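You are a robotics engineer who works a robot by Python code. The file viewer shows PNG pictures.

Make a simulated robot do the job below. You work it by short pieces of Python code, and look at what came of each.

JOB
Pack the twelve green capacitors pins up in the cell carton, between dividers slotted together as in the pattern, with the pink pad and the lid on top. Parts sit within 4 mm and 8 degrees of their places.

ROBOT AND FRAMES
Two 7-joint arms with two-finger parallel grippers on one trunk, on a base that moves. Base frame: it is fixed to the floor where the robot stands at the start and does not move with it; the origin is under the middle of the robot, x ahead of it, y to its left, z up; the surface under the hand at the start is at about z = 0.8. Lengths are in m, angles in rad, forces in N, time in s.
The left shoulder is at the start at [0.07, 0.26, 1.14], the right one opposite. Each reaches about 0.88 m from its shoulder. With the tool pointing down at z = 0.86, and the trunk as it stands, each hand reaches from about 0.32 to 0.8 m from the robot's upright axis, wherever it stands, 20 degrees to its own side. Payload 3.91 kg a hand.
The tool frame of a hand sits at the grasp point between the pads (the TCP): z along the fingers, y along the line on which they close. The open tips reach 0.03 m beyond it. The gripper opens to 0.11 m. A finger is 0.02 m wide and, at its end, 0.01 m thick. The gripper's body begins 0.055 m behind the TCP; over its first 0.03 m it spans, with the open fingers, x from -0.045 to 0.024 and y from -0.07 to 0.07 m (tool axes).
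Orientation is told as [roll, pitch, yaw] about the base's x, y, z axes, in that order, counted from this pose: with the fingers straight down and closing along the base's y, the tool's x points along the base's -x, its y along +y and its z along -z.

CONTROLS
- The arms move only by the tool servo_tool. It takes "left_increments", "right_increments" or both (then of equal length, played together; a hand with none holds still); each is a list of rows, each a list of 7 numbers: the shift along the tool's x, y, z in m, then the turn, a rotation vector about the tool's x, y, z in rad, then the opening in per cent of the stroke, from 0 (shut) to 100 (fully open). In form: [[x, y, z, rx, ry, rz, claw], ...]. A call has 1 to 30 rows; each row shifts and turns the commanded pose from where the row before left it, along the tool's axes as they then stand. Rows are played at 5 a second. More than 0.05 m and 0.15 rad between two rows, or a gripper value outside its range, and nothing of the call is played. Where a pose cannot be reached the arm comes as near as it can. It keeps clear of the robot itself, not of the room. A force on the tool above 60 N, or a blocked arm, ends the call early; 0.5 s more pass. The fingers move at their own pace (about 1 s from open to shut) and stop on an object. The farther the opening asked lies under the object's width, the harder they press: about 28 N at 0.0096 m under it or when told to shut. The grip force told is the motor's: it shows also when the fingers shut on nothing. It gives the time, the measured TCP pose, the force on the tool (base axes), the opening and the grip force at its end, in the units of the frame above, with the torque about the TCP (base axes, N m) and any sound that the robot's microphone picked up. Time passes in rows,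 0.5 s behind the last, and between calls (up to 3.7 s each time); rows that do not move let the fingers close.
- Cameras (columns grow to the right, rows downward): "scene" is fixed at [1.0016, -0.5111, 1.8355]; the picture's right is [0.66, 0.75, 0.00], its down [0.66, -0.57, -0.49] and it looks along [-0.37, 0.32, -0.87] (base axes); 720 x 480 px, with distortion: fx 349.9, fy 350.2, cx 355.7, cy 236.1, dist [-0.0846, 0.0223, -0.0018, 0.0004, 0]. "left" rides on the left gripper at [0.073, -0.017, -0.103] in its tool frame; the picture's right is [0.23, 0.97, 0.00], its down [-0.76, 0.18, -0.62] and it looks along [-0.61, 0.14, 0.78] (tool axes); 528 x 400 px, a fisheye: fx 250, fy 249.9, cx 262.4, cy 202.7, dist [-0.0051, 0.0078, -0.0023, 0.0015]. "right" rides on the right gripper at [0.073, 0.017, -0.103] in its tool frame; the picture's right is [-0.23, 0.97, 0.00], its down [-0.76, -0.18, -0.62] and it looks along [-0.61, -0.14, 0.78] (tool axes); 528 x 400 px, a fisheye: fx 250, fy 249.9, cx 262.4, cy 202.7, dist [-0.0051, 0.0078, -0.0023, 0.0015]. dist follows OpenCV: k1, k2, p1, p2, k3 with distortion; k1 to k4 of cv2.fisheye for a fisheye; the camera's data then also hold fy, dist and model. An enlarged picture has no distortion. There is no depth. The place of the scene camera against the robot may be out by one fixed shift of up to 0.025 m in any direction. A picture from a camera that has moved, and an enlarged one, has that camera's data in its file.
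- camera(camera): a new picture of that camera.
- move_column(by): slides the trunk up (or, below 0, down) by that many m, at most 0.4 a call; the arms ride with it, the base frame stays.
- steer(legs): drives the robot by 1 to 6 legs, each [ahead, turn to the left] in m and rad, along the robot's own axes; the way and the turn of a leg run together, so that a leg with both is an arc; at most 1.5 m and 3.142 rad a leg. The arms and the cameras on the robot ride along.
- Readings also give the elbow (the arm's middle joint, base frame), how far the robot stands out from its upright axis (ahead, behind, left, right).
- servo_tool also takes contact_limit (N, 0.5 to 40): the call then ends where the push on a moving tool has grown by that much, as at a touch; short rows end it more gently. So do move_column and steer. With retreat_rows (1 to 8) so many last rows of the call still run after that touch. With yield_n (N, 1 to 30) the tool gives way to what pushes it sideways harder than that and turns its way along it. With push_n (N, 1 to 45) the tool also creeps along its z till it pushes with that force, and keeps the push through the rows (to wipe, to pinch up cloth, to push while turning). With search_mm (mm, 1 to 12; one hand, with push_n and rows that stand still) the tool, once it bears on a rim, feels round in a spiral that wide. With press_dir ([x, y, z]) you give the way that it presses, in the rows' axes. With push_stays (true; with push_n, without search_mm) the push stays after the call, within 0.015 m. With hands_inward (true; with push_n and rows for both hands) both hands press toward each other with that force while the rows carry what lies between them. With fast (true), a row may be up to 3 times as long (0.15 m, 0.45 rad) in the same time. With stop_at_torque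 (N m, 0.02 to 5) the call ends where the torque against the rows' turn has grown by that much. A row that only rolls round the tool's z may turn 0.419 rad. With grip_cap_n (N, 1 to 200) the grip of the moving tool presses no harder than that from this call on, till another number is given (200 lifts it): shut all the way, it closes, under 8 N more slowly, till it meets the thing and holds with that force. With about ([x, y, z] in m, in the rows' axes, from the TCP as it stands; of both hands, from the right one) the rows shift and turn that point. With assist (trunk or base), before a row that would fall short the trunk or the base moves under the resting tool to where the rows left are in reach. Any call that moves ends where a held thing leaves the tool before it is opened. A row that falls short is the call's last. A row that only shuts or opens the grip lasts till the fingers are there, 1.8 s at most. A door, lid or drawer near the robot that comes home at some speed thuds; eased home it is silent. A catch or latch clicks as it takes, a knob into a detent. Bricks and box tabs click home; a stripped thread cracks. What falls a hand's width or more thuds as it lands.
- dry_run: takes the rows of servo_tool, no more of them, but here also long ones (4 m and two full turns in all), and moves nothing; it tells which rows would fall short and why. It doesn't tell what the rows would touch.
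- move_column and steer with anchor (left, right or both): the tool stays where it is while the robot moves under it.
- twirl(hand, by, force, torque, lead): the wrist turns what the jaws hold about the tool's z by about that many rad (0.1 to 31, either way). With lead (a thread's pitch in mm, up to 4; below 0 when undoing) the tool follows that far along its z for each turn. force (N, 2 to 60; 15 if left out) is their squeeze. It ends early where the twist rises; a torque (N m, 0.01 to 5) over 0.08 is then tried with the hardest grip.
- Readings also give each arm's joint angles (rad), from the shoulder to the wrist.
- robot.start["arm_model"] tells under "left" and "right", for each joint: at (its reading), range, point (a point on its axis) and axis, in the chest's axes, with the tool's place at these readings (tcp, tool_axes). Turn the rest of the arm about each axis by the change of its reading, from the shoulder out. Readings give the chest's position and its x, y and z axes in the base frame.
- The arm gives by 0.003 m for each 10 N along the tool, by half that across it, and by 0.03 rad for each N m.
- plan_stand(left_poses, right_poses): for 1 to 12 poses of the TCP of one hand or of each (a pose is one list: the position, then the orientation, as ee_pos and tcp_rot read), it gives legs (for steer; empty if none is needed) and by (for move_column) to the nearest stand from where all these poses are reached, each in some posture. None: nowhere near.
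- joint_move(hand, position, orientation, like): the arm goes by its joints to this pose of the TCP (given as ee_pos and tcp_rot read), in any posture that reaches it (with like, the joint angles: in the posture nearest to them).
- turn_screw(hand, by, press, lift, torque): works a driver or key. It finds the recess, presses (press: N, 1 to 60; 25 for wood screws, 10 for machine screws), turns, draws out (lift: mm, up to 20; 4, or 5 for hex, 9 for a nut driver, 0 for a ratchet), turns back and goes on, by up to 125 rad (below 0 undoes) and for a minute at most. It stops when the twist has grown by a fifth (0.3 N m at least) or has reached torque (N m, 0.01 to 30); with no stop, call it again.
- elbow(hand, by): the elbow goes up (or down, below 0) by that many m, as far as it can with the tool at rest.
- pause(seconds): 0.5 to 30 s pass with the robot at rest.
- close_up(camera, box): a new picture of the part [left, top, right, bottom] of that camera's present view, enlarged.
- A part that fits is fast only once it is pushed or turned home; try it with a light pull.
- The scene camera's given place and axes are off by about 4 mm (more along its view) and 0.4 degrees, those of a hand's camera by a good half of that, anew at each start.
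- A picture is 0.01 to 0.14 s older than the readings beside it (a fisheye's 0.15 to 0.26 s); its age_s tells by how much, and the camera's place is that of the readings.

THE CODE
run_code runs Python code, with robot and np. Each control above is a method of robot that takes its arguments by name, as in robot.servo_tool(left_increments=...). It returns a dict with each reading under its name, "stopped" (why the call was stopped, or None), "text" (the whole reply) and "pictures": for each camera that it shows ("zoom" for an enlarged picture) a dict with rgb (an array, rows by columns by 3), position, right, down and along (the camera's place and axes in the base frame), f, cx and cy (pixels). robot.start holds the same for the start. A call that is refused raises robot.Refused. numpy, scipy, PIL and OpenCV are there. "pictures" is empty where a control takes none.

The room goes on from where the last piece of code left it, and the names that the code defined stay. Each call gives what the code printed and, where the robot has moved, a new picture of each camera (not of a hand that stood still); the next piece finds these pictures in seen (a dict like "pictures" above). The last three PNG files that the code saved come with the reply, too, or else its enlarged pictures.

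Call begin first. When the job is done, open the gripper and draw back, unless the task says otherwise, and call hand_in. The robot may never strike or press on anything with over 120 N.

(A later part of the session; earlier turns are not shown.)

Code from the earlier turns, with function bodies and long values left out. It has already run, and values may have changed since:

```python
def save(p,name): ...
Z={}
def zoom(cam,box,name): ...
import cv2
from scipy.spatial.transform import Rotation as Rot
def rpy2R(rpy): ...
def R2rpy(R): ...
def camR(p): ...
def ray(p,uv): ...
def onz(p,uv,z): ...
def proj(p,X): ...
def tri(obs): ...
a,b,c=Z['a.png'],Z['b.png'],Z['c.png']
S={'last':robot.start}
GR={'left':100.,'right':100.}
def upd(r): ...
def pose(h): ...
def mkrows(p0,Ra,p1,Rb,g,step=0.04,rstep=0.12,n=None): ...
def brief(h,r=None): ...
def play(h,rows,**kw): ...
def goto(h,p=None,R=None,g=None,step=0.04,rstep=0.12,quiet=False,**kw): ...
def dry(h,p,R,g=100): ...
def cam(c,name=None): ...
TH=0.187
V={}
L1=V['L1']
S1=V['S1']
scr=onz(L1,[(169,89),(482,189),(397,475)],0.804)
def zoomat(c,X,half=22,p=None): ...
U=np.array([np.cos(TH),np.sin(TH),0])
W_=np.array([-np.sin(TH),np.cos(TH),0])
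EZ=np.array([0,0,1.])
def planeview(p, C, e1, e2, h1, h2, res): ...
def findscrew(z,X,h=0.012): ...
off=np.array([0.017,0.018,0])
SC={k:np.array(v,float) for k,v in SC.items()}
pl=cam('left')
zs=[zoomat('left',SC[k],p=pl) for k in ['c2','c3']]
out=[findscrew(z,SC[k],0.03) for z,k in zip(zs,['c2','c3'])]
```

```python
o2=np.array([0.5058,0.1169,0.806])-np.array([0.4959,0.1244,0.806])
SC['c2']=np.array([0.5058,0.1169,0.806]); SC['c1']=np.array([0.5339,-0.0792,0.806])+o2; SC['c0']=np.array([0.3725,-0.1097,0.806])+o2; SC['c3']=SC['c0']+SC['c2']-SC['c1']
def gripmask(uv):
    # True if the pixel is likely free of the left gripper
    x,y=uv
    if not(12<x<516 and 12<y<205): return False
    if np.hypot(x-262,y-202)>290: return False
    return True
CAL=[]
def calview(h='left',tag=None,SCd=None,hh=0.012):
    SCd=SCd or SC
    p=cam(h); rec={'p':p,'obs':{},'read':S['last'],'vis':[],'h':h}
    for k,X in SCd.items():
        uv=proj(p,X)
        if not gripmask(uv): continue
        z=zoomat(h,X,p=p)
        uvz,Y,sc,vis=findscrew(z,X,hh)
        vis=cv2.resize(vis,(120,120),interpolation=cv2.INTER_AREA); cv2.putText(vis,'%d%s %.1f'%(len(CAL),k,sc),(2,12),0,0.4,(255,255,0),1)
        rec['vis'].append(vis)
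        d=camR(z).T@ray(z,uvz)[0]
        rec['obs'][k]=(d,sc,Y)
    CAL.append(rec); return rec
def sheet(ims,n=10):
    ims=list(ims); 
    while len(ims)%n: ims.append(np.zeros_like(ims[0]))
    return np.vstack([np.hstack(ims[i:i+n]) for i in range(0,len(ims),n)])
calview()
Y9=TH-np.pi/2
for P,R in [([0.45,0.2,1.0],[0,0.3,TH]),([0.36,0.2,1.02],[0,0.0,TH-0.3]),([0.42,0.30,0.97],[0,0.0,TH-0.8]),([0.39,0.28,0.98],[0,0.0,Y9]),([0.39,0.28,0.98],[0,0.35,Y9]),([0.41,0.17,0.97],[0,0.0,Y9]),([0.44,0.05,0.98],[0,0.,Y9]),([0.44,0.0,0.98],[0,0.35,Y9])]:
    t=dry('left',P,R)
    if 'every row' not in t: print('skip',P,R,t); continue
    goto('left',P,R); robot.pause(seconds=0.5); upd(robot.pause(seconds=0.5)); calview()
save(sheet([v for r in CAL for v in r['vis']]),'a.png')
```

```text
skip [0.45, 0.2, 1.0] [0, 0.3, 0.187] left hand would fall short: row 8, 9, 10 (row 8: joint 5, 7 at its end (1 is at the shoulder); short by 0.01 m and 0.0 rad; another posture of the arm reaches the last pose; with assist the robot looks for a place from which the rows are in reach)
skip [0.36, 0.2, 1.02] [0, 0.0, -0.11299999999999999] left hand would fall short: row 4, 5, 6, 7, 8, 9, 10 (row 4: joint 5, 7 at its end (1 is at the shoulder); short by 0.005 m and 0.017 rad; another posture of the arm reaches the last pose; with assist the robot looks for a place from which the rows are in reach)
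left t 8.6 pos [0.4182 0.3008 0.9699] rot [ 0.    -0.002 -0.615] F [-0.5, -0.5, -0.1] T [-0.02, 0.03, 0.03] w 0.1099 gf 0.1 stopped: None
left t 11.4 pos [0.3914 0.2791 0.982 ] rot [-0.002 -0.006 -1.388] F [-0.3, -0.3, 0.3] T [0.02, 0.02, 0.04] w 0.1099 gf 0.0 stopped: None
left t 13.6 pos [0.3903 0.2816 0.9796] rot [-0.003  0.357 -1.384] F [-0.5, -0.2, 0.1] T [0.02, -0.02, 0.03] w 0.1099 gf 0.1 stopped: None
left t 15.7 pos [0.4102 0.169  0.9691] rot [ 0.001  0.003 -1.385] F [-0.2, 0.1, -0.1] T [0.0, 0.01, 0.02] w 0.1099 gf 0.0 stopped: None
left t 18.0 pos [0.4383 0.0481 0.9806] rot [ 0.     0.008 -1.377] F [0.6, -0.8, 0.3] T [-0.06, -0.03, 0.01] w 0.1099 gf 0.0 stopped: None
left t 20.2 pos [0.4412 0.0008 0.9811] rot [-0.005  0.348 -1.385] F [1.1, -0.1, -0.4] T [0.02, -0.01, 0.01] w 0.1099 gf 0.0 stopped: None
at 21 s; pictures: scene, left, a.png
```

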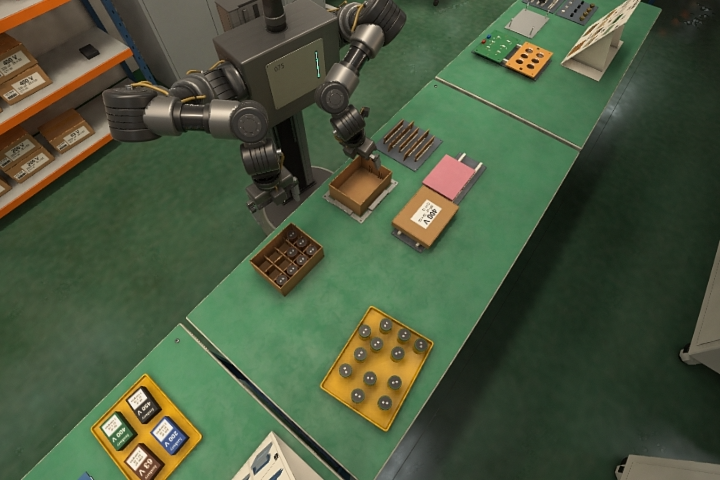

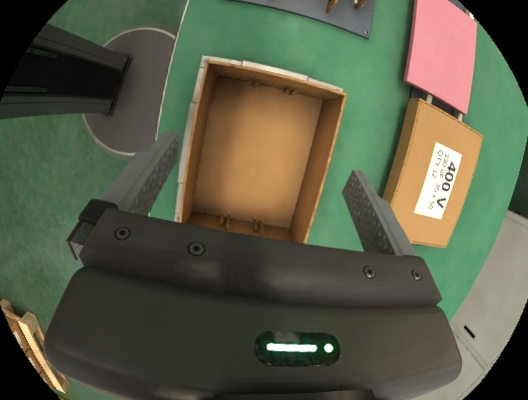

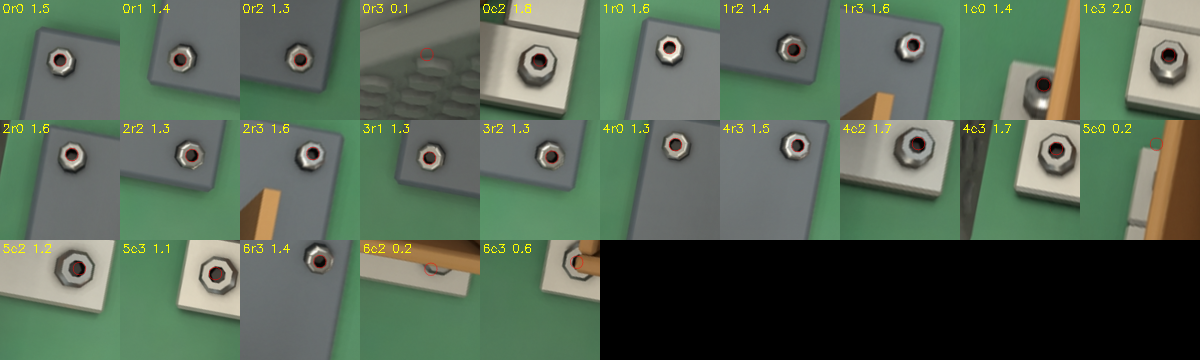

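```python
SC['c2']=np.array([0.509,0.112,0.806]); 
for k in SC:
    Ys=[r['obs'][k][2] for r in CAL if k in r['obs'] and r['obs'][k][1]>1.05]
    if Ys: SC[k]=np.mean(Ys,0); print(k,len(Ys),SC[k],np.std(Ys,0))
SC['c1']=SC['c0']+SC['c2']-SC['c3']
n0=len(CAL)
for P,R in [([0.45,-0.09,1.0],[0,0.2,Y9]),([0.47,0.0,1.03],[0,0.,Y9-0.6]),([0.47,0.05,1.03],[0,0.,TH-np.pi]),([0.42,0.15,1.0],[0,0.,TH-np.pi]),([0.36,0.28,1.0],[0,0.,TH-np.pi]),([0.36,0.28,1.0],[0,0.3,TH-np.pi]),([0.40,0.26,0.97],[0,0.0,Y9-0.8]),([0.39,0.22,1.03],[0,0.15,Y9])]:
    t=dry('left',P,R)
    if 'every row' not in t: print('skip',P,R,t); continue
    goto('left',P,R); upd(robot.pause(seconds=0.5)); calview(); print(S['last']['left_joint angles'])
save(sheet([v for r in CAL[n0:] for v in r['vis']]),'a.png')
```

```text
r0 4 [0.331  0.1755 0.806 ] [0.0011 0.0027 0.    ]
r1 2 [0.2962 0.3581 0.806 ] [0.0009 0.0022 0.    ]
r2 4 [0.4784 0.3913 0.806 ] [0.0011 0.002  0.    ]
r3 4 [0.5136 0.2074 0.806 ] [0.0006 0.0018 0.    ]
c0 1 [ 0.3872 -0.1122  0.806 ] [0. 0. 0.]
c2 3 [0.5083 0.1124 0.806 ] [0.0018 0.0032 0.    ]
c3 3 [0.3511 0.0822 0.806 ] [0.0007 0.0023 0.    ]
skip [0.45, -0.09, 1.0] [0, 0.2, -1.3837963267948965] left hand would fall short: row 7, 10 (row 7: the arm would meet the robot's body; short by 0.01 m and 0.017 rad; the last pose is in reach with the trunk moved by 0.05 m; with assist the robot looks for a place from which the rows are in reach)
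left t 22.8 pos [0.4696 0.0011 1.0297] rot [ 0.006 -0.001 -1.984] F [-0.4, 0.6, -0.8] T [0.0, -0.01, 0.0] w 0.1099 gf 0.1 stopped: None
[2.248, -0.024, -2.007, 1.724, -1.012, 0.599, 1.36]
left t 25.6 pos [0.4702 0.0485 1.0298] rot [-0.002 -0.001 -2.962] F [0.4, 0.3, 0.1] T [-0.01, -0.01, 0.0] w 0.1099 gf 0.0 stopped: None
[2.349, 0.042, -2.169, 1.843, -0.836, 0.614, 0.401]
left t 27.9 pos [0.4197 0.1524 0.9994] rot [-0.001  0.001 -2.949] F [0.2, 0.3, -0.6] T [0.01, -0.01, -0.05] w 0.1099 gf 0.0 stopped: None
[2.347, 0.316, -2.192, 2.206, -0.878, 0.405, 0.419]
left t 29.7 pos [0.3613 0.2802 0.9999] rot [ 0.    -0.001 -2.96 ] F [-0.4, -0.6, -0.2] T [0.0, 0.02, 0.02] w 0.1099 gf 0.1 stopped: None
[2.409, 0.723, -2.187, 2.478, -1.094, 0.365, 0.262]
left t 31.3 pos [0.3621 0.2791 1.001 ] rot [-0.004  0.067 -2.962] F [-0.1, -0.8, -0.2] T [0.02, -0.03, -0.02] w 0.1099 gf 0.0 stopped: None
[2.62, 0.546, -2.548, 2.508, -0.777, 0.251, 0.257]
left t 33.6 pos [0.3995 0.2588 0.9699] rot [-0.002  0.003 -2.18 ] F [0.0, -0.1, -0.1] T [0.01, 0.02, -0.02] w 0.1099 gf 0.1 stopped: None
[2.283, 0.635, -2.211, 2.351, -1.061, 0.274, 0.993]
left t 36.0 pos [0.3901 0.2218 1.0309] rot [ 0.     0.148 -1.377] F [-0.8, 0.4, 0.1] T [0.02, -0.02, 0.0] w 0.1099 gf 0.1 stopped: None
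[2.405, 0.435, -2.115, 2.306, -1.121, 0.517, 1.922]
at 37 s; pictures: scene, left, a.png
```

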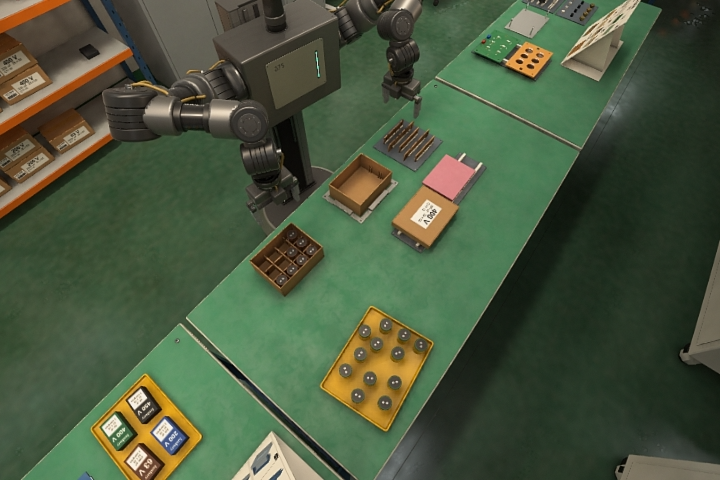

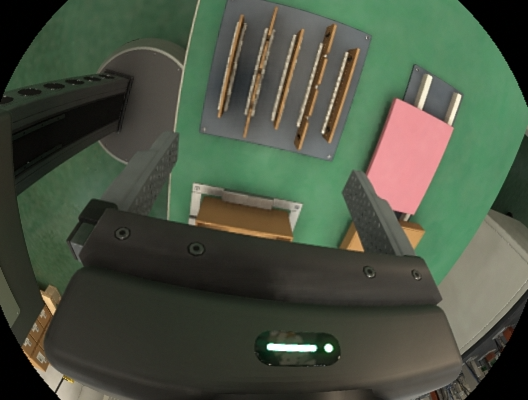

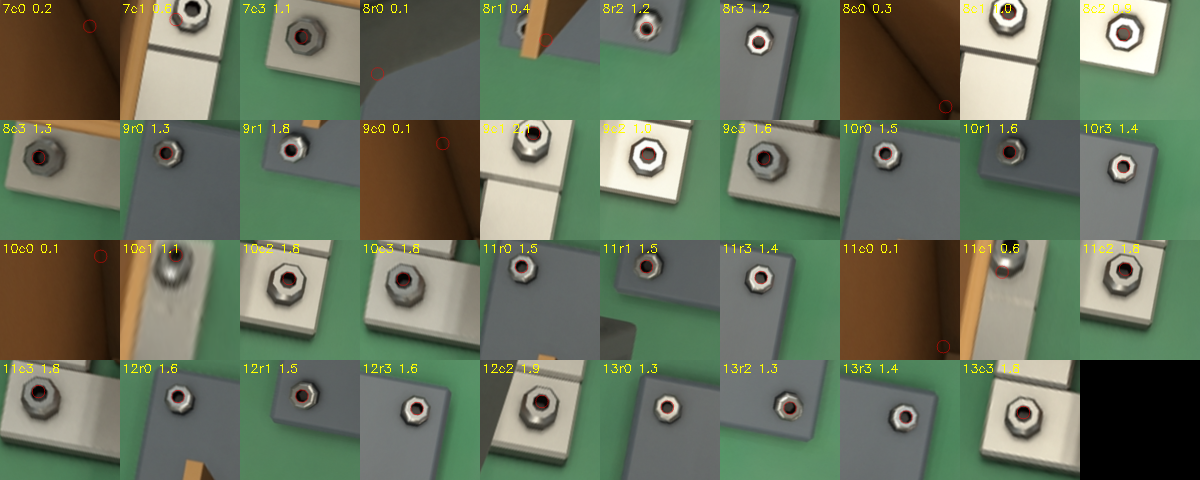

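```python
from scipy.optimize import least_squares
bad={(7,'c1'),(8,'c1'),(10,'c1'),(11,'c1'),(1,'c0'),(8,'r2')}
def BA(CAL,SC,bad=set(),sp=0.0007,sr=0.003,sa=0.0005,thr=0.85,fixS=False,h='left'):
    obs=[(i,k,o[0]) for i,r in enumerate(CAL) for k,o in r['obs'].items() if o[1]>thr and (i,k) not in bad]
    keys=sorted({k for _,k,_ in obs}); nV=len(CAL)
    Rc=[camR(r['p']) for r in CAL]; Pc=[np.array(r['p']['position']) for r in CAL]; Tc=[np.array(r['read'][h+'_ee_pos']) for r in CAL]
    def f(x):
        m=x[:6]; X=x[6:6+3*len(keys)].reshape(-1,3); N=x[6+3*len(keys):].reshape(-1,6); res=[]
        dR=Rot.from_rotvec(m[3:]).as_matrix(); RN=Rot.from_rotvec(N[:,3:]).as_matrix()
        for i,k,d in obs:
            R=RN[i]@Rc[i]; P=Tc[i]+RN[i]@(Pc[i]-Tc[i])+N[i,:3]+R@m[:3]; R=R@dR
            c=R.T@(X[keys.index(k)]-P); c/=np.linalg.norm(c); res+=list((c-d)/sa)
        res+=list((N/([sp]*3+[sr]*3)).ravel())+list(m/([0.003]*3+[0.005]*3))
        if fixS: res+=list(((X-np.array([SC[k] for k in keys]))/0.0002).ravel())
        return np.array(res)
    x0=np.r_[np.zeros(6),np.ravel([SC[k] for k in keys]),np.zeros(6*nV)]
    so=least_squares(f,x0,x_scale=0.001,loss='soft_l1',f_scale=2); x=so.x
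    cov=np.linalg.inv(so.jac.T@so.jac); sd=np.sqrt(np.diag(cov))
    print('mount',x[:6],'sd',sd[:6]); X=x[6:6+3*len(keys)].reshape(-1,3)
    for j,k in enumerate(keys): print(k,X[j],sd[6+3*j:9+3*j])
    r=f(x)[:3*len(obs)].reshape(-1,3); print('obs rms',np.sqrt((r**2).sum(1).mean())*sa,'max',[(obs[j][:2],round(np.linalg.norm(r[j]),1)) for j in np.argsort(-np.linalg.norm(r,axis=1))[:4]])
    N=x[6+3*len(keys):].reshape(-1,6); print('noise std',N.std(0))
    return x[:6],dict(zip(keys,X)),N
mL,SCb,N=BA(CAL,SC,bad)
print(N*1000)
```

```text
mount [-0.0027 -0.001  -0.0011  0.0025 -0.0012 -0.0015] sd [0.0005 0.0011 0.0015 0.0017 0.0018 0.002 ]
c1 [ 0.543  -0.0839  0.8094] [ 3069.3574 15103.1423 16384.    ]
c2 [0.5064 0.1106 0.8042] [0.0005 0.0005 0.0018]
c3 [0.3475 0.0808 0.8042] [0.0005 0.0005 0.0018]
r0 [0.3281 0.1737 0.8053] [0.0004 0.0004 0.0018]
r1 [0.2937 0.3563 0.805 ] [0.0007 0.0006 0.0022]
r2 [0.4762 0.3902 0.8053] [0.0007 0.0007 0.0021]
r3 [0.5107 0.2077 0.8049] [0.0005 0.0004 0.0018]
obs rms 0.00015278459681088754 max [((4, 'c2'), np.float64(0.8)), ((8, 'c2'), np.float64(0.6)), ((12, 'c2'), np.float64(0.6)), ((0, 'r0'), np.float64(0.5))]
noise std [0.0003 0.0004 0.0004 0.0012 0.0009 0.0008]
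[[ 0.1958 -0.3955  0.6336 -1.4781  0.9115  0.0849]
 [ 0.0863  0.1011 -0.0046 -0.8012  0.4224  1.5331]
 [ 0.2905  0.0406  0.8222 -0.5071 -1.0233  0.3663]
 [ 0.4166 -0.2316 -0.0675 -0.8084 -1.5863 -0.2078]
 [-0.1958  0.7863  0.2265  1.9432 -0.2321 -1.0965]
 [ 0.0839 -0.3754 -0.3407 -1.5335 -0.2113  0.1923]
 [-0.1207  0.2075  0.0848  0.9997  0.2814  0.7249]
 [-0.0393  0.1855  0.0184  0.7953  0.204  -0.357 ]
 [ 0.5017 -0.4182  0.1093 -1.454  -1.5512  0.0642]
 [-0.2389  0.1521 -0.2242 -1.4145  1.1446  1.237 ]
 [-0.4361 -0.5041 -0.0326  0.9812  0.6741 -1.2806]
 [ 0.0519  0.6425 -0.4512  1.6867  0.7436  0.3622]
 [-0.3049 -0.1984 -0.3993 -0.5969  0.0022 -0.9217]
 [-0.2735  0.092  -0.2555  0.7765  0.8809 -0.1575]]
at 37 s; pictures: none, as the robot has not moved
```

```python
MOUNT={'left':mL,'right':np.zeros(6)}
SCk={k:v for k,v in SCb.items() if k!='c1'}
def fixp(p,h,n=None,T=None):
    q=dict(p); R=camR(p); P=np.array(p['position']); m=MOUNT[h]
    if n is not None:
        RN=Rot.from_rotvec(n[3:]).as_matrix(); R=RN@R; P=T+RN@(P-T)+n[:3]
    P=P+R@m[:3]; R=R@Rot.from_rotvec(m[3:]).as_matrix()
    q['position']=P; q['right'],q['down'],q['along']=R.T
    return q
class Shot:
    def __init__(s,h='left',refine=True,SCd=None,verbose=True):
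        s.h=h; s.raw=cam(h); s.read=S['last']; s.T=np.array(s.read[h+'_ee_pos']); s.n=np.zeros(6)
        p=fixp(s.raw,h); obs=[]
        if refine:
            for k,X in (SCd or SCk).items():
                if not gripmask(proj(p,X)): continue
                z=fixp(zoomat(h,X,p=p),h); uv,Y,sc,vis=findscrew(z,X,0.006)
                if sc>0.95 and np.linalg.norm(Y-X)<0.0032: obs.append((k,X,camR(z).T@ray(z,uv)[0]))
            def f(n):
                q=fixp(s.raw,h,n,s.T); R=camR(q); res=list(n/([0.0006]*3+[0.002]*3))
                for k,X,d in obs:
                    c=R.T@(X-q['position']); res+=list((c/np.linalg.norm(c)-d)/0.0006)
                return res
            if obs: s.n=least_squares(f,np.zeros(6),x_scale=0.001,loss='soft_l1',f_scale=2).x
            if verbose: print('screws',[o[0] for o in obs],'n(mm,mrad)',np.round(s.n*1000,1))
        s.p=fixp(s.raw,h,s.n,s.T); s.obs=obs
        s.tcp=s.T+s.n[:3]; s.R=Rot.from_rotvec(s.n[3:]).as_matrix()@rpy2R(s.read[h+'_tcp_rot'])
    def box(s,box):
        return fixp(robot.close_up(camera=s.h,box=[float(x) for x in box])['pictures']['zoom'],s.h,s.n,s.T)
    def at(s,X,half=22):
        return fixp(zoomat(s.h,X,half,p=s.p),s.h,s.n,s.T)
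    def around(s,Xs,m=6):
        uv=proj(s.p,np.array(Xs)); lo=np.maximum(uv.min(0)-m,0); hi=np.minimum(uv.max(0)+m,[528,400])
        return s.box([lo[0],lo[1],hi[0],hi[1]])
def T2B(u,v,z): return u*U+v*W_+z*EZ
def B2T(X): X=np.array(X); return np.stack([X@U,X@W_,X[...,2]],-1)
for k,v in SCb.items(): print(k,B2T(v))
def ortho(p,u0,u1,v0,v1,z,res=0.0003,grid=0.01,name=None):
    # columns: v falling to the right ; rows: u falling downward (as the robot sees the bench)
    C=T2B((u0+u1)/2,(v0+v1)/2,z)
    im,a,bb=planeview(p,C,-W_,-U,(v1-v0)/2,(u1-u0)/2,res); im=im.copy()
    if grid:
        for u in np.arange(np.ceil(u0/grid),np.floor(u1/grid)+1)*grid:
            y=int(round((u1-u)/res)); cv2.line(im,(0,y),(8,y),(255,255,0),1); cv2.putText(im,'%d'%round(u*1000),(10,y+4),0,0.35,(255,255,0),1)
        for v in np.arange(np.ceil(v0/grid),np.floor(v1/grid)+1)*grid:
            x=int(round((v1-v)/res)); cv2.line(im,(x,0),(x,8),(255,255,0),1); cv2.putText(im,'%d'%round(v*1000),(x-10,20),0,0.35,(255,255,0),1)
    if name: save(im,name)
    return im
sh1=Shot()
rackbox=[T2B(u,v,z) for u in(0.36,0.535) for v in (0.11,0.305) for z in (0.81,0.85)]
zA=sh1.around(rackbox); save(zA,'a.png')
goto('left',[0.43,0.30,0.96],[0,0.2,TH-0.3]); upd(robot.pause(seconds=0.5))
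sh2=Shot(); zB=sh2.around(rackbox); save(zB,'b.png')
```

```text
c1 [ 0.5179 -0.1834  0.8094]
c2 [0.5181 0.0145 0.8042]
c3 [0.3564 0.0148 0.8042]
r0 [0.3547 0.1096 0.8053]
r1 [0.3549 0.2955 0.805 ]
r2 [0.5404 0.2949 0.8053]
r3 [0.5404 0.1091 0.8049]
screws ['c3', 'r0', 'r2', 'r3'] n(mm,mrad) [-0.3  0.1 -0.2  0.5  0.7  0.1]
left t 39.9 pos [0.4313 0.2994 0.9601] rot [-0.001  0.196 -0.116] F [0.6, 0.0, 0.4] T [-0.01, -0.02, 0.03] w 0.1099 gf 0.1 stopped: None
screws ['c2', 'c3', 'r0', 'r1', 'r2', 'r3'] n(mm,mrad) [ 0.5  0.7 -0.4  0.6  0.4 -0.3]
at 40 s; pictures: scene, left, a.png, b.png
```

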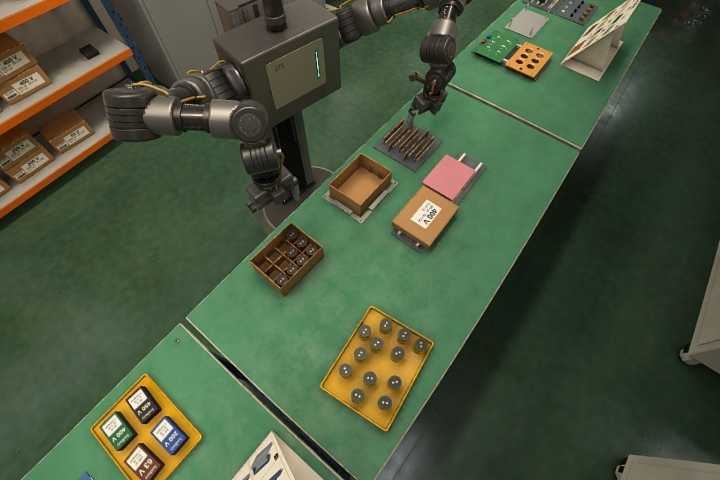

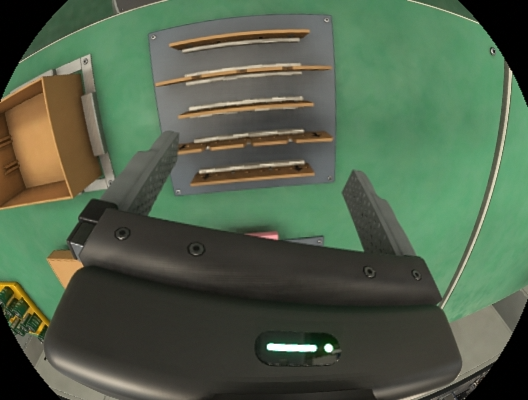

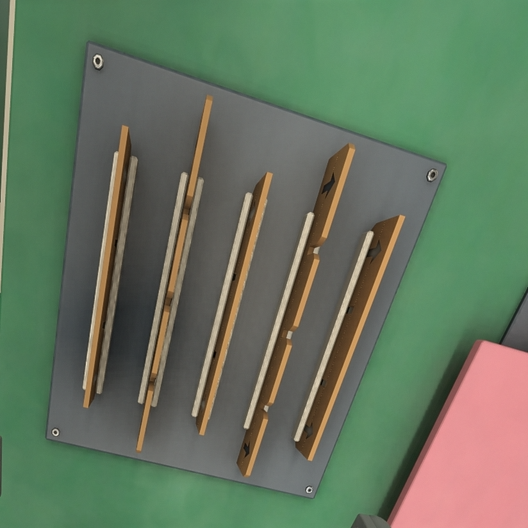

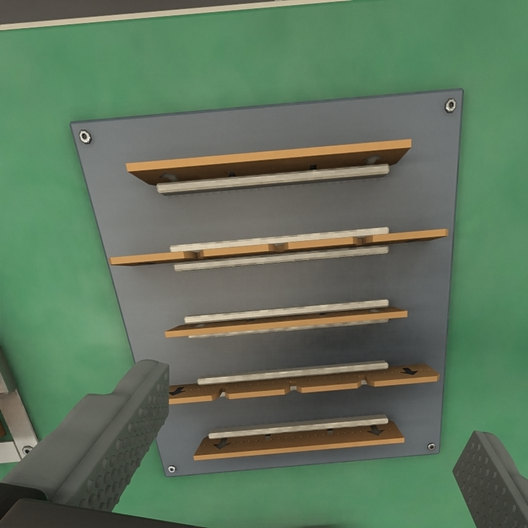

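```python
pairs={'S1+':((125,127),(411,143)),'S1-':((86,407),(127,167.5)),'S2+':((269.5,173),(407,314)),'S2-':((202,435),(165,333)),'S3+':((402,216),(404,440)),'S3-':((311,460),(194,458))}
for k,(x,y) in pairs.items():
    X,e=tri([(zA,x),(zB,y)]); print(k,B2T(X),e)
i1=ortho(zA,0.345,0.55,0.10,0.305,0.842,res=0.00035); i2=ortho(zB,0.345,0.55,0.10,0.305,0.842,res=0.00035)
save(np.hstack([i1,i2]),'a.png')
```

```text
S1+ [0.3761 0.2666 0.841 ] [0.2, 0.2]
S1- [0.376  0.1381 0.8405] [0.1, 0.1]
S2+ [0.4478 0.2673 0.8385] [0.2, 0.2]
S2- [0.447  0.1383 0.8424] [0.6, 0.6]
S3+ [0.5152 0.2644 0.8506] [0.1, 0.1]
S3- [0.5198 0.1376 0.8394] [0.4, 0.4]
at 40 s; pictures: a.png
```

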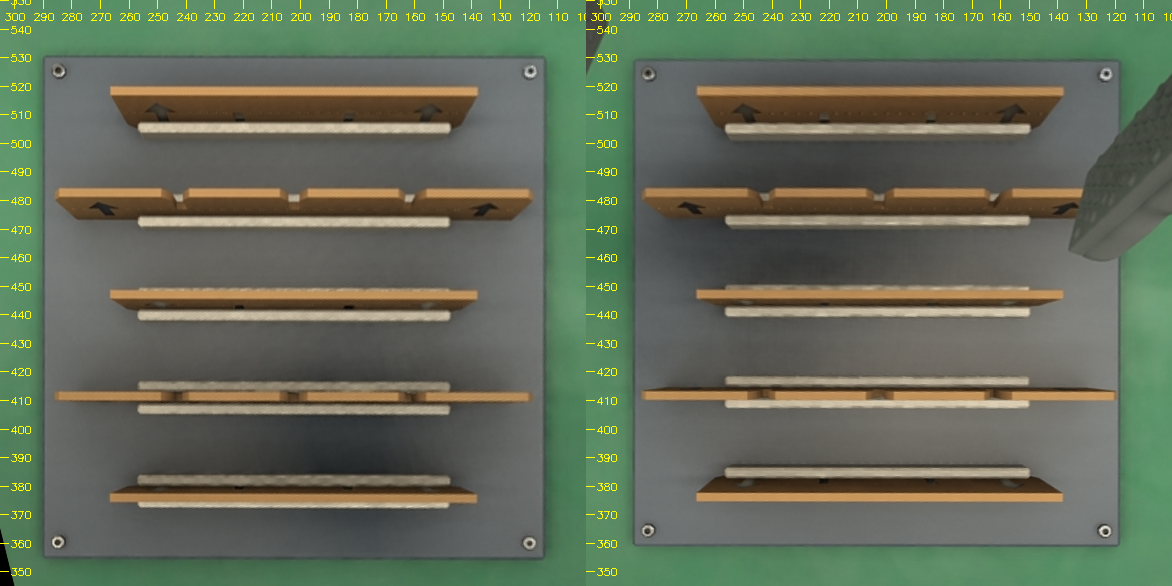

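```python
def face(p,u,v0,v1,z0,z1,res=0.0002):
    im,a,bb=planeview(p,T2B(u,(v0+v1)/2,(z0+z1)/2),-W_,-EZ,(v1-v0)/2,(z1-z0)/2,res); im=im.copy()
    for z in np.arange(np.ceil(z0/0.01),np.floor(z1/0.01)+1)*0.01:
        y=int(round((z1-z)/res)); cv2.line(im,(0,y),(8,y),(255,255,0),1); cv2.putText(im,'%d'%round(z*1000),(10,y+4),0,0.35,(255,255,0),1)
    for v in np.arange(np.ceil(v0/0.01),np.floor(v1/0.01)+1)*0.01:
        x=int(round((v1-v)/res)); cv2.line(im,(x,0),(x,8),(255,255,0),1); cv2.putText(im,'%d'%round(v*1000),(x-10,20),0,0.35,(255,255,0),1)
    return im
P=T2B(0.37,0.21,0.93); print(dry('left',P,[0,-0.1,TH-0.3]))
P=T2B(0.52,0.2,0.95); print(dry('left',P,[0,0.0,TH-np.pi]))
goto('left',T2B(0.5,0.2,1.0),[0,0.0,Y9]);goto('left',P,[0,0.0,TH-np.pi]); upd(robot.pause(seconds=0.5))
sh3=Shot(); zC=sh3.around([T2B(u,v,z) for u in(0.37,0.49) for v in (0.11,0.295) for z in (0.80,0.845)]); save(zC,'b.png')
save(np.vstack([face(zC,0.3775,0.105,0.30,0.795,0.85),face(zC,0.413,0.105,0.30,0.795,0.85),face(zC,0.4485,0.105,0.30,0.795,0.85)]),'a.png')
```

```text
left hand would fall short: row 6, 7, 8, 9, 10 (row 6: joint 3, 7 at its end (1 is at the shoulder); short by 0.007 m and 0.017 rad; the last pose is in reach with the trunk moved by 0.15 m; with assist the robot looks for a place from which the rows are in reach)
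every row is in reach
left t 43.1 pos [0.453  0.2892 1.0003] rot [-0.002  0.    -1.381] F [0.6, 0.1, 0.4] T [-0.01, -0.03, -0.01] w 0.1099 gf 0.0 stopped: None
left t 46.3 pos [0.4749 0.2907 0.9492] rot [ 0.001  0.001 -2.955] F [-0.3, -0.1, -0.6] T [-0.03, 0.0, 0.0] w 0.1099 gf 0.0 stopped: None
screws ['c2', 'r2', 'r3'] n(mm,mrad) [-0.6 -0.1 -0.2 -0.   1.  -0.2]
at 47 s; pictures: scene, left, b.png, a.png
```

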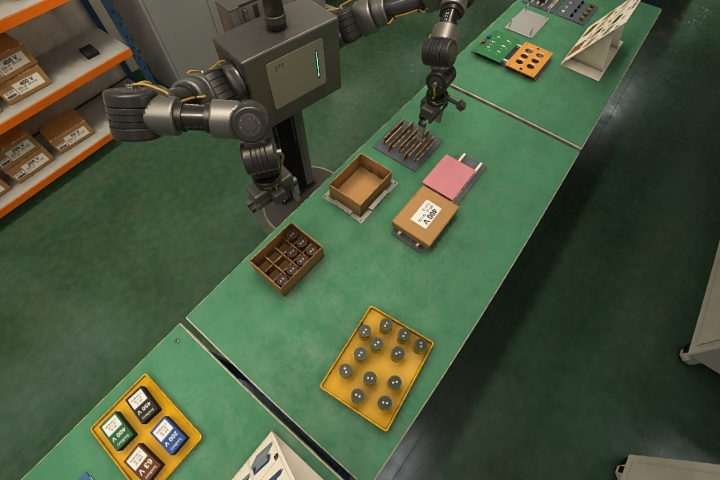

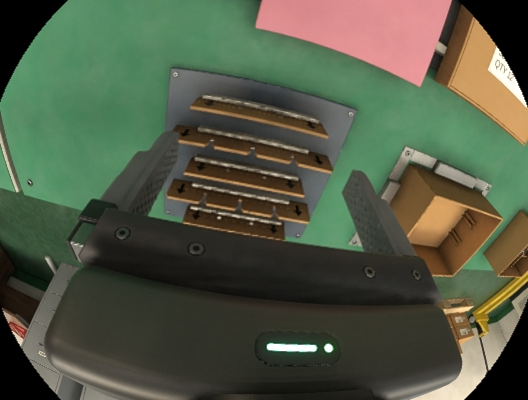

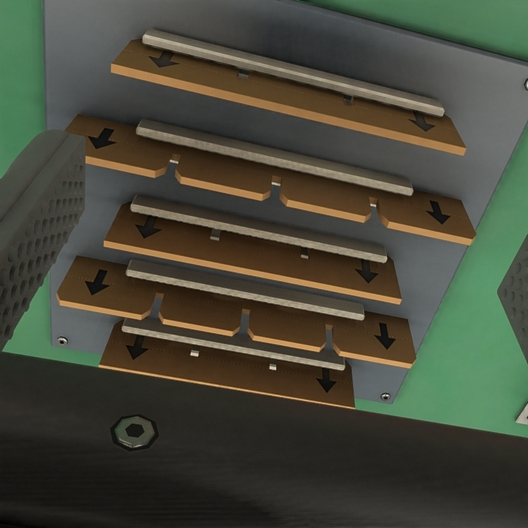

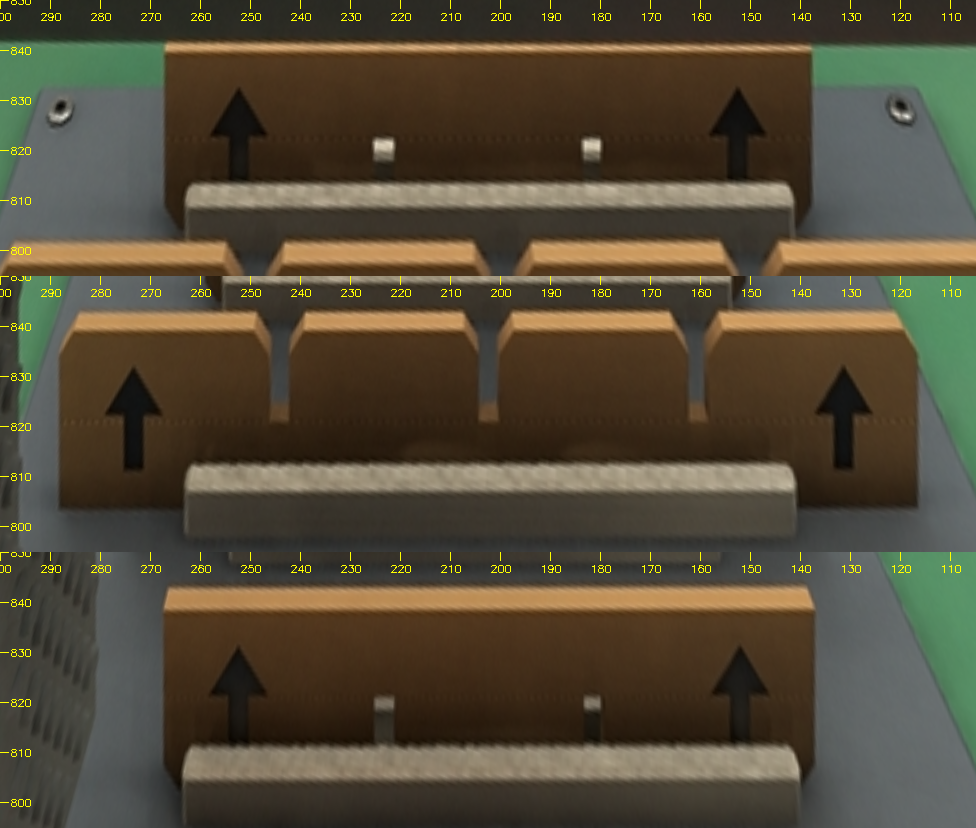

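```python
goto('left',T2B(0.47,0.1,1.0),[0,0.0,Y9-0.6]); goto('left',T2B(0.44,-0.06,0.95),[0,0.2,Y9]); upd(robot.pause(seconds=0.5))
cartbox=[T2B(u,v,z) for u in(0.365,0.51) for v in (-0.18,0.01) for z in (0.80,0.868)]
sh4=Shot(); zD=sh4.around(cartbox); save(zD,'a.png')
goto('left',T2B(0.47,-0.06,0.98),[0,0.0,TH-np.pi]); upd(robot.pause(seconds=0.5))
sh5=Shot(); zE=sh5.around(cartbox); save(zE,'b.png')
```

```text
left t 49.1 pos [0.4426 0.1883 1.    ] rot [-0.003 -0.007 -1.982] F [0.5, 0.2, 0.7] T [-0.01, 0.03, 0.01] w 0.1099 gf 0.0 stopped: None
left t 50.9 pos [0.4417 0.0224 0.9502] rot [ 0.009  0.201 -1.383] F [0.2, 0.1, 0.2] T [-0.03, 0.01, 0.05] w 0.1099 gf 0.1 stopped: None
screws ['c2', 'c3', 'r3'] n(mm,mrad) [-0.4 -0.5 -0.2 -0.2  0.4  0.5]
left t 54.7 pos [0.4742 0.0268 0.9803] rot [ 0.001  0.001 -2.956] F [0.0, 0.2, 0.4] T [0.01, 0.03, 0.02] w 0.1099 gf 0.1 stopped: None
screws ['c2', 'r0', 'r3'] n(mm,mrad) [-0.4  0.2  0.7  1.4  1.5 -0.1]
at 55 s; pictures: scene, left, a.png, b.png
```

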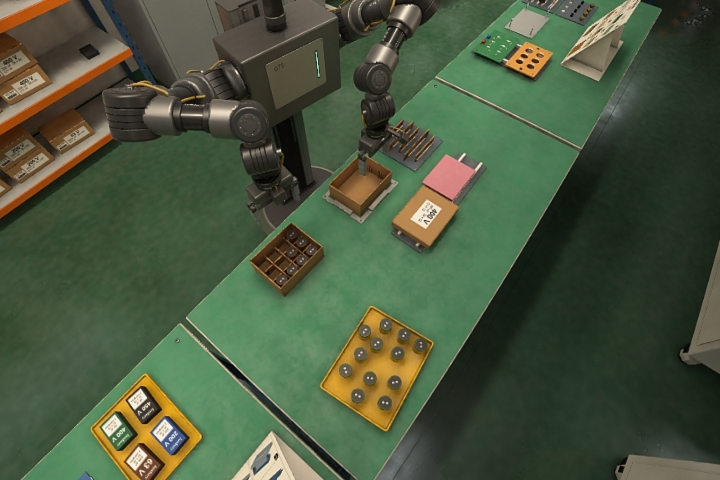

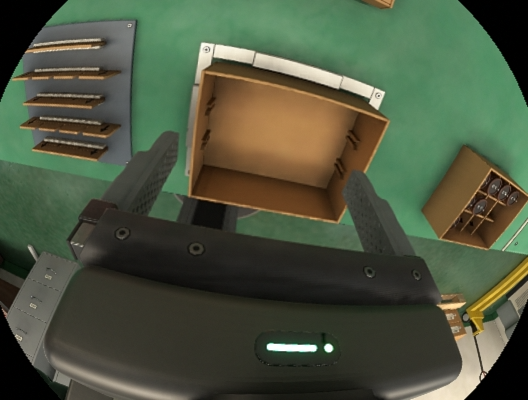

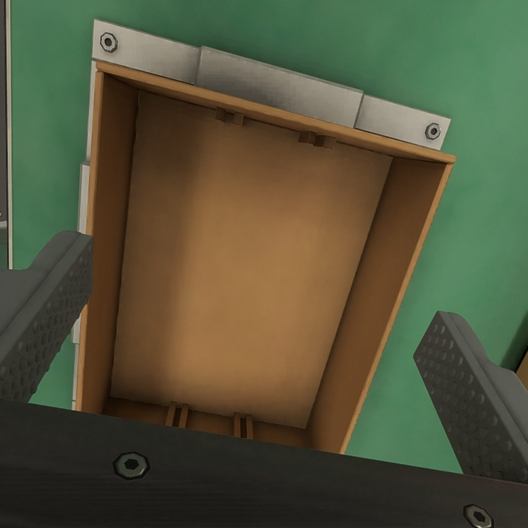

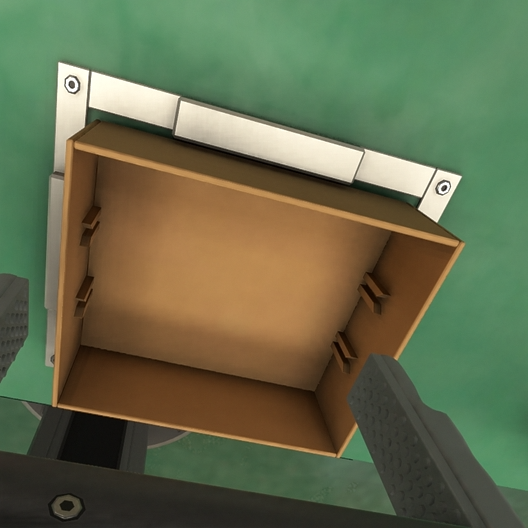

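```python
for k,(x,y) in {'rim near-left':((95,60),(52,406)),'rim far-left':((456,157),(66,140)),'floor near-left':((138,94),(80,346)),'floor far-right':((305,428),(392,232)),'floor near-right':((110,397),(314,391))}.items():
    X,e=tri([(zD,x),(zE,y)]); print(k,B2T(X),e)
X,e=tri([(sh5.p,proj(sh5.p,onz(zE,(443,187),0.8045)))]+[(sh5.p,(0,0))]); print('c1',B2T(onz(zE,(443,187),0.8042)))
i1=ortho(zD,0.355,0.52,-0.19,0.02,0.865,res=0.00035); i2=ortho(zE,0.355,0.52,-0.19,0.02,0.865,res=0.00035)
i3=ortho(zD,0.355,0.52,-0.19,0.02,0.803,res=0.00035); i4=ortho(zE,0.355,0.52,-0.19,0.02,0.803,res=0.00035)
save(np.vstack([np.hstack([i1,i2]),np.hstack([i3,i4])]),'a.png')
```

```text
rim near-left [0.368  0.0024 0.8677] [0.1, 0.1]
rim far-left [0.5057 0.0021 0.8687] [0.0, 0.0]
floor near-left [ 0.3724 -0.002   0.8044] [0.7, 0.7]
floor far-right [ 0.4947 -0.1608  0.8244] [1.9, 1.9]
floor near-right [ 0.3723 -0.1728  0.8021] [0.4, 0.4]
c1 [ 0.5183 -0.1879  0.8042]
at 55 s; pictures: a.png
```

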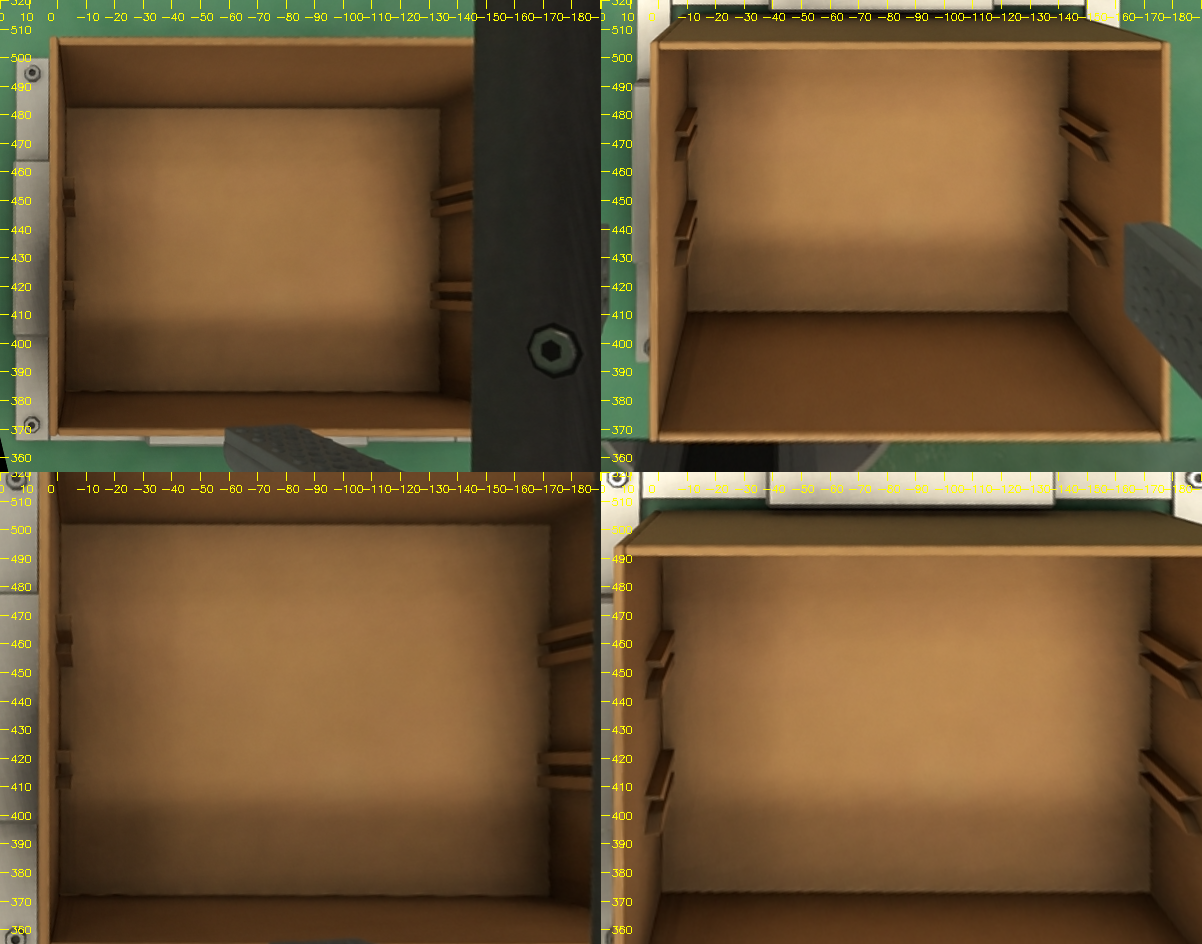

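```python
def patch(sh,u,v,z,h=0.008,res=0.00005,half=22):
    zz=sh.at(T2B(u,v,z),half)
    im,a,bb=planeview(zz,T2B(u,v,z),-W_,-U,h,h,res); im=im.copy()
    for t in np.arange(np.ceil((u-h)*1000),np.floor((u+h)*1000)+1):
        y=int(round((u+h-t/1000)/res)); cv2.line(im,(0,y),(6,y),(255,255,0),1)
        if t%2==0: cv2.putText(im,'%d'%t,(8,y+4),0,0.33,(255,255,0),1)
    for t in np.arange(np.ceil((v-h)*1000),np.floor((v+h)*1000)+1):
        x=int(round((v+h-t/1000)/res)); cv2.line(im,(x,0),(x,6),(255,255,0),1)
        if t%2==0: cv2.putText(im,'%d'%t,(x-12,18),0,0.33,(255,255,0),1)
    return im[:320,:320]
corn=[(0.504,0.0),(0.504,-0.174),(0.370,0.0),(0.370,-0.174)]
SCk['c1']=T2B(0.5183,-0.1879,0.8042)
row1=[patch(sh5,u,v,0.868) for u,v in corn]
goto('left',T2B(0.44,-0.13,0.99),[0,0.1,Y9]); upd(robot.pause(seconds=0.5))
sh6=Shot()
row2=[patch(sh6,u,v,0.868) for u,v in corn]
save(np.vstack([np.hstack(row1),np.hstack(row2)]),'a.png')
```

```text
left t 58.4 pos [ 0.4569 -0.0455  0.9903] rot [ 0.005  0.099 -1.383] F [-0.9, 0.3, -0.7] T [-0.02, 0.0, -0.02] w 0.1099 gf 0.0 stopped: None
screws [] n(mm,mrad) [0. 0. 0. 0. 0. 0.]
at 59 s; pictures: scene, left, a.png
```

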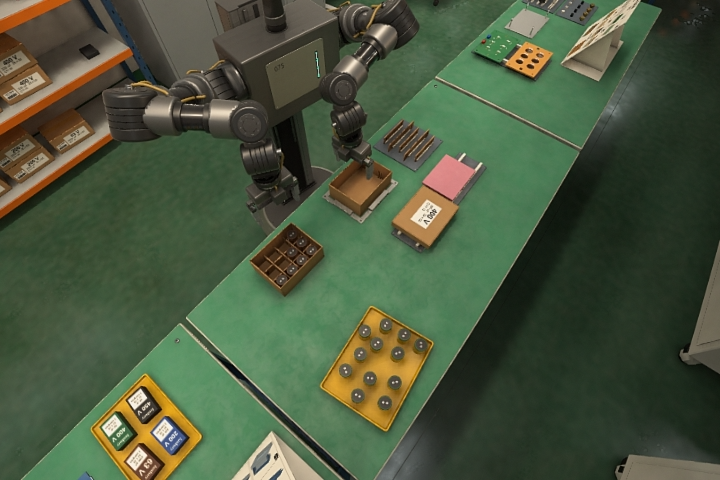

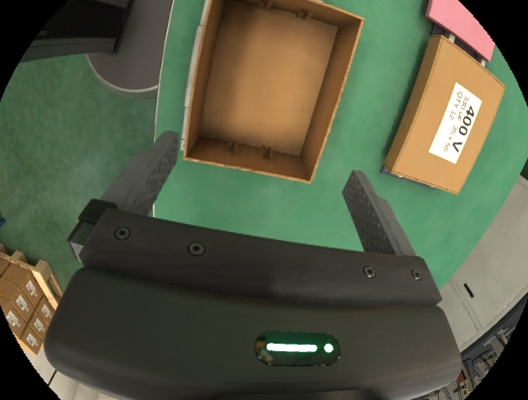

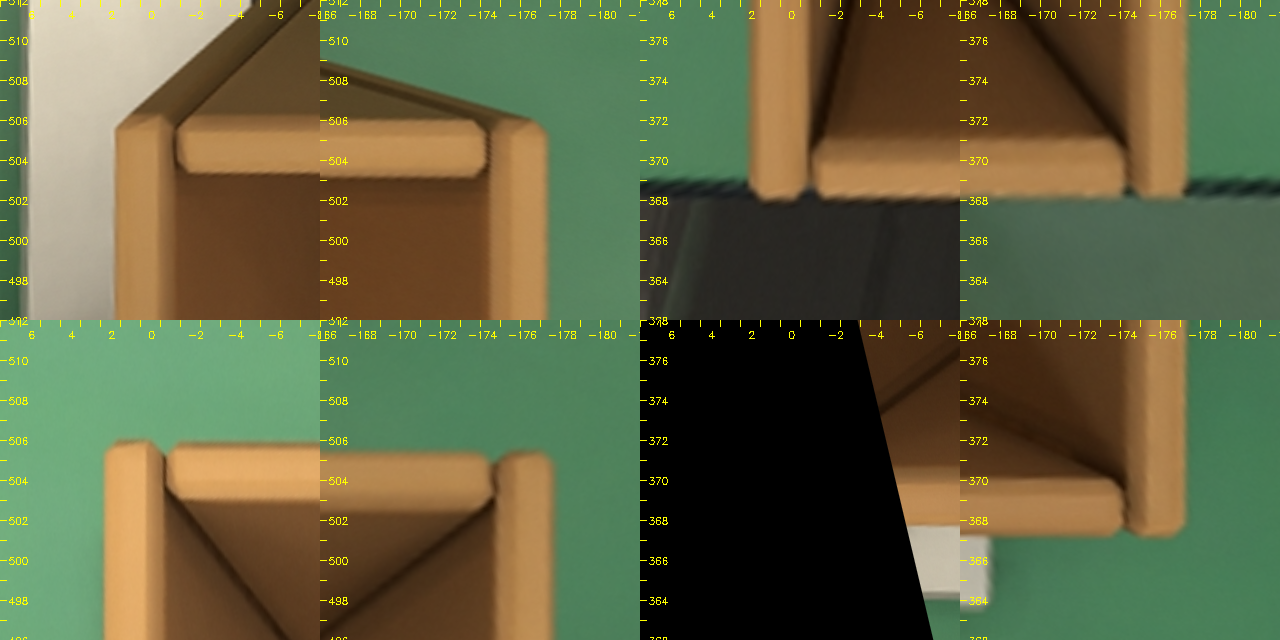

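```python
CU,CV=0.4372,-0.0877
def rel(h,dp=(0,0,0),drv=(0,0,0),g=None,n=None,Rnow=None,step=0.04,quiet=True,**kw):
    # shift dp and turn drv, both in base axes
    p0,Ra=pose(h)
    if Rnow is not None: Ra=Rnow
    Rb=Rot.from_rotvec(drv).as_matrix()@Ra
    rows=mkrows(p0,Ra,p0+np.array(dp),Rb,GR[h] if g is None else g,step=step,n=n)
    r=play(h,rows,**kw)
    if not quiet or r['stopped']: brief(h,r)
    return r
def settle(t=0.5): return upd(robot.pause(seconds=t))
def fine(h,P,R,it=3,tol=0.0004,rtol=0.003,verbose=True):
    if np.ndim(R)==1: R=rpy2R(R)
    for i in range(it+1):
        sh=Shot(h,verbose=False); dp=P-sh.tcp; dr=Rot.from_matrix(R@sh.R.T).as_rotvec()
        if verbose: print(' fine',i,[o[0] for o in sh.obs],'dp(T) mm',np.round(B2T(dp)*1000,2),'dr mrad',np.round(B2T(dr)*1000,1))
        if i==it or (np.abs(dp).max()<tol and np.abs(dr).max()<rtol): break
        rel(h,dp,dr,Rnow=sh.R); settle()
    return sh
goto('left',T2B(0.4115,0.2024,0.95),[0,0,Y9],g=22)
goto('left',T2B(0.4115,0.2024,0.885),[0,0,Y9],step=0.02); settle()
sh=fine('left',T2B(0.4115,0.2024,0.885),[0,0,Y9])
save(sh.box([180,60,340,220]),'a.png')
```

```text
left t 61.1 pos [0.3632 0.2776 0.9506] rot [-0.006 -0.002 -1.384] F [-0.3, 0.4, 0.7] T [0.02, 0.01, 0.0] w 0.0242 gf 0.0 stopped: None
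left t 62.5 pos [0.3688 0.2743 0.884 ] rot [ 0.002  0.003 -1.385] F [-0.5, -0.1, -1.1] T [0.01, 0.0, -0.02] w 0.0242 gf 0.1 stopped: None
 fine 0 ['r2'] dp(T) mm [-1.81  1.3   1.03] dr mrad [-0.9  1.7  0.9]
 fine 1 ['r2'] dp(T) mm [ 0.86  0.95 -0.12] dr mrad [-1.6  3.3  1.7]
 fine 2 ['r2'] dp(T) mm [-1.11  0.14  0.48] dr mrad [-0.9  1.8  1.2]
 fine 3 ['r2'] dp(T) mm [-1.46  0.13 -0.15] dr mrad [-1.8 -2.2 -3.1]
at 66 s; pictures: scene, left, a.png
```

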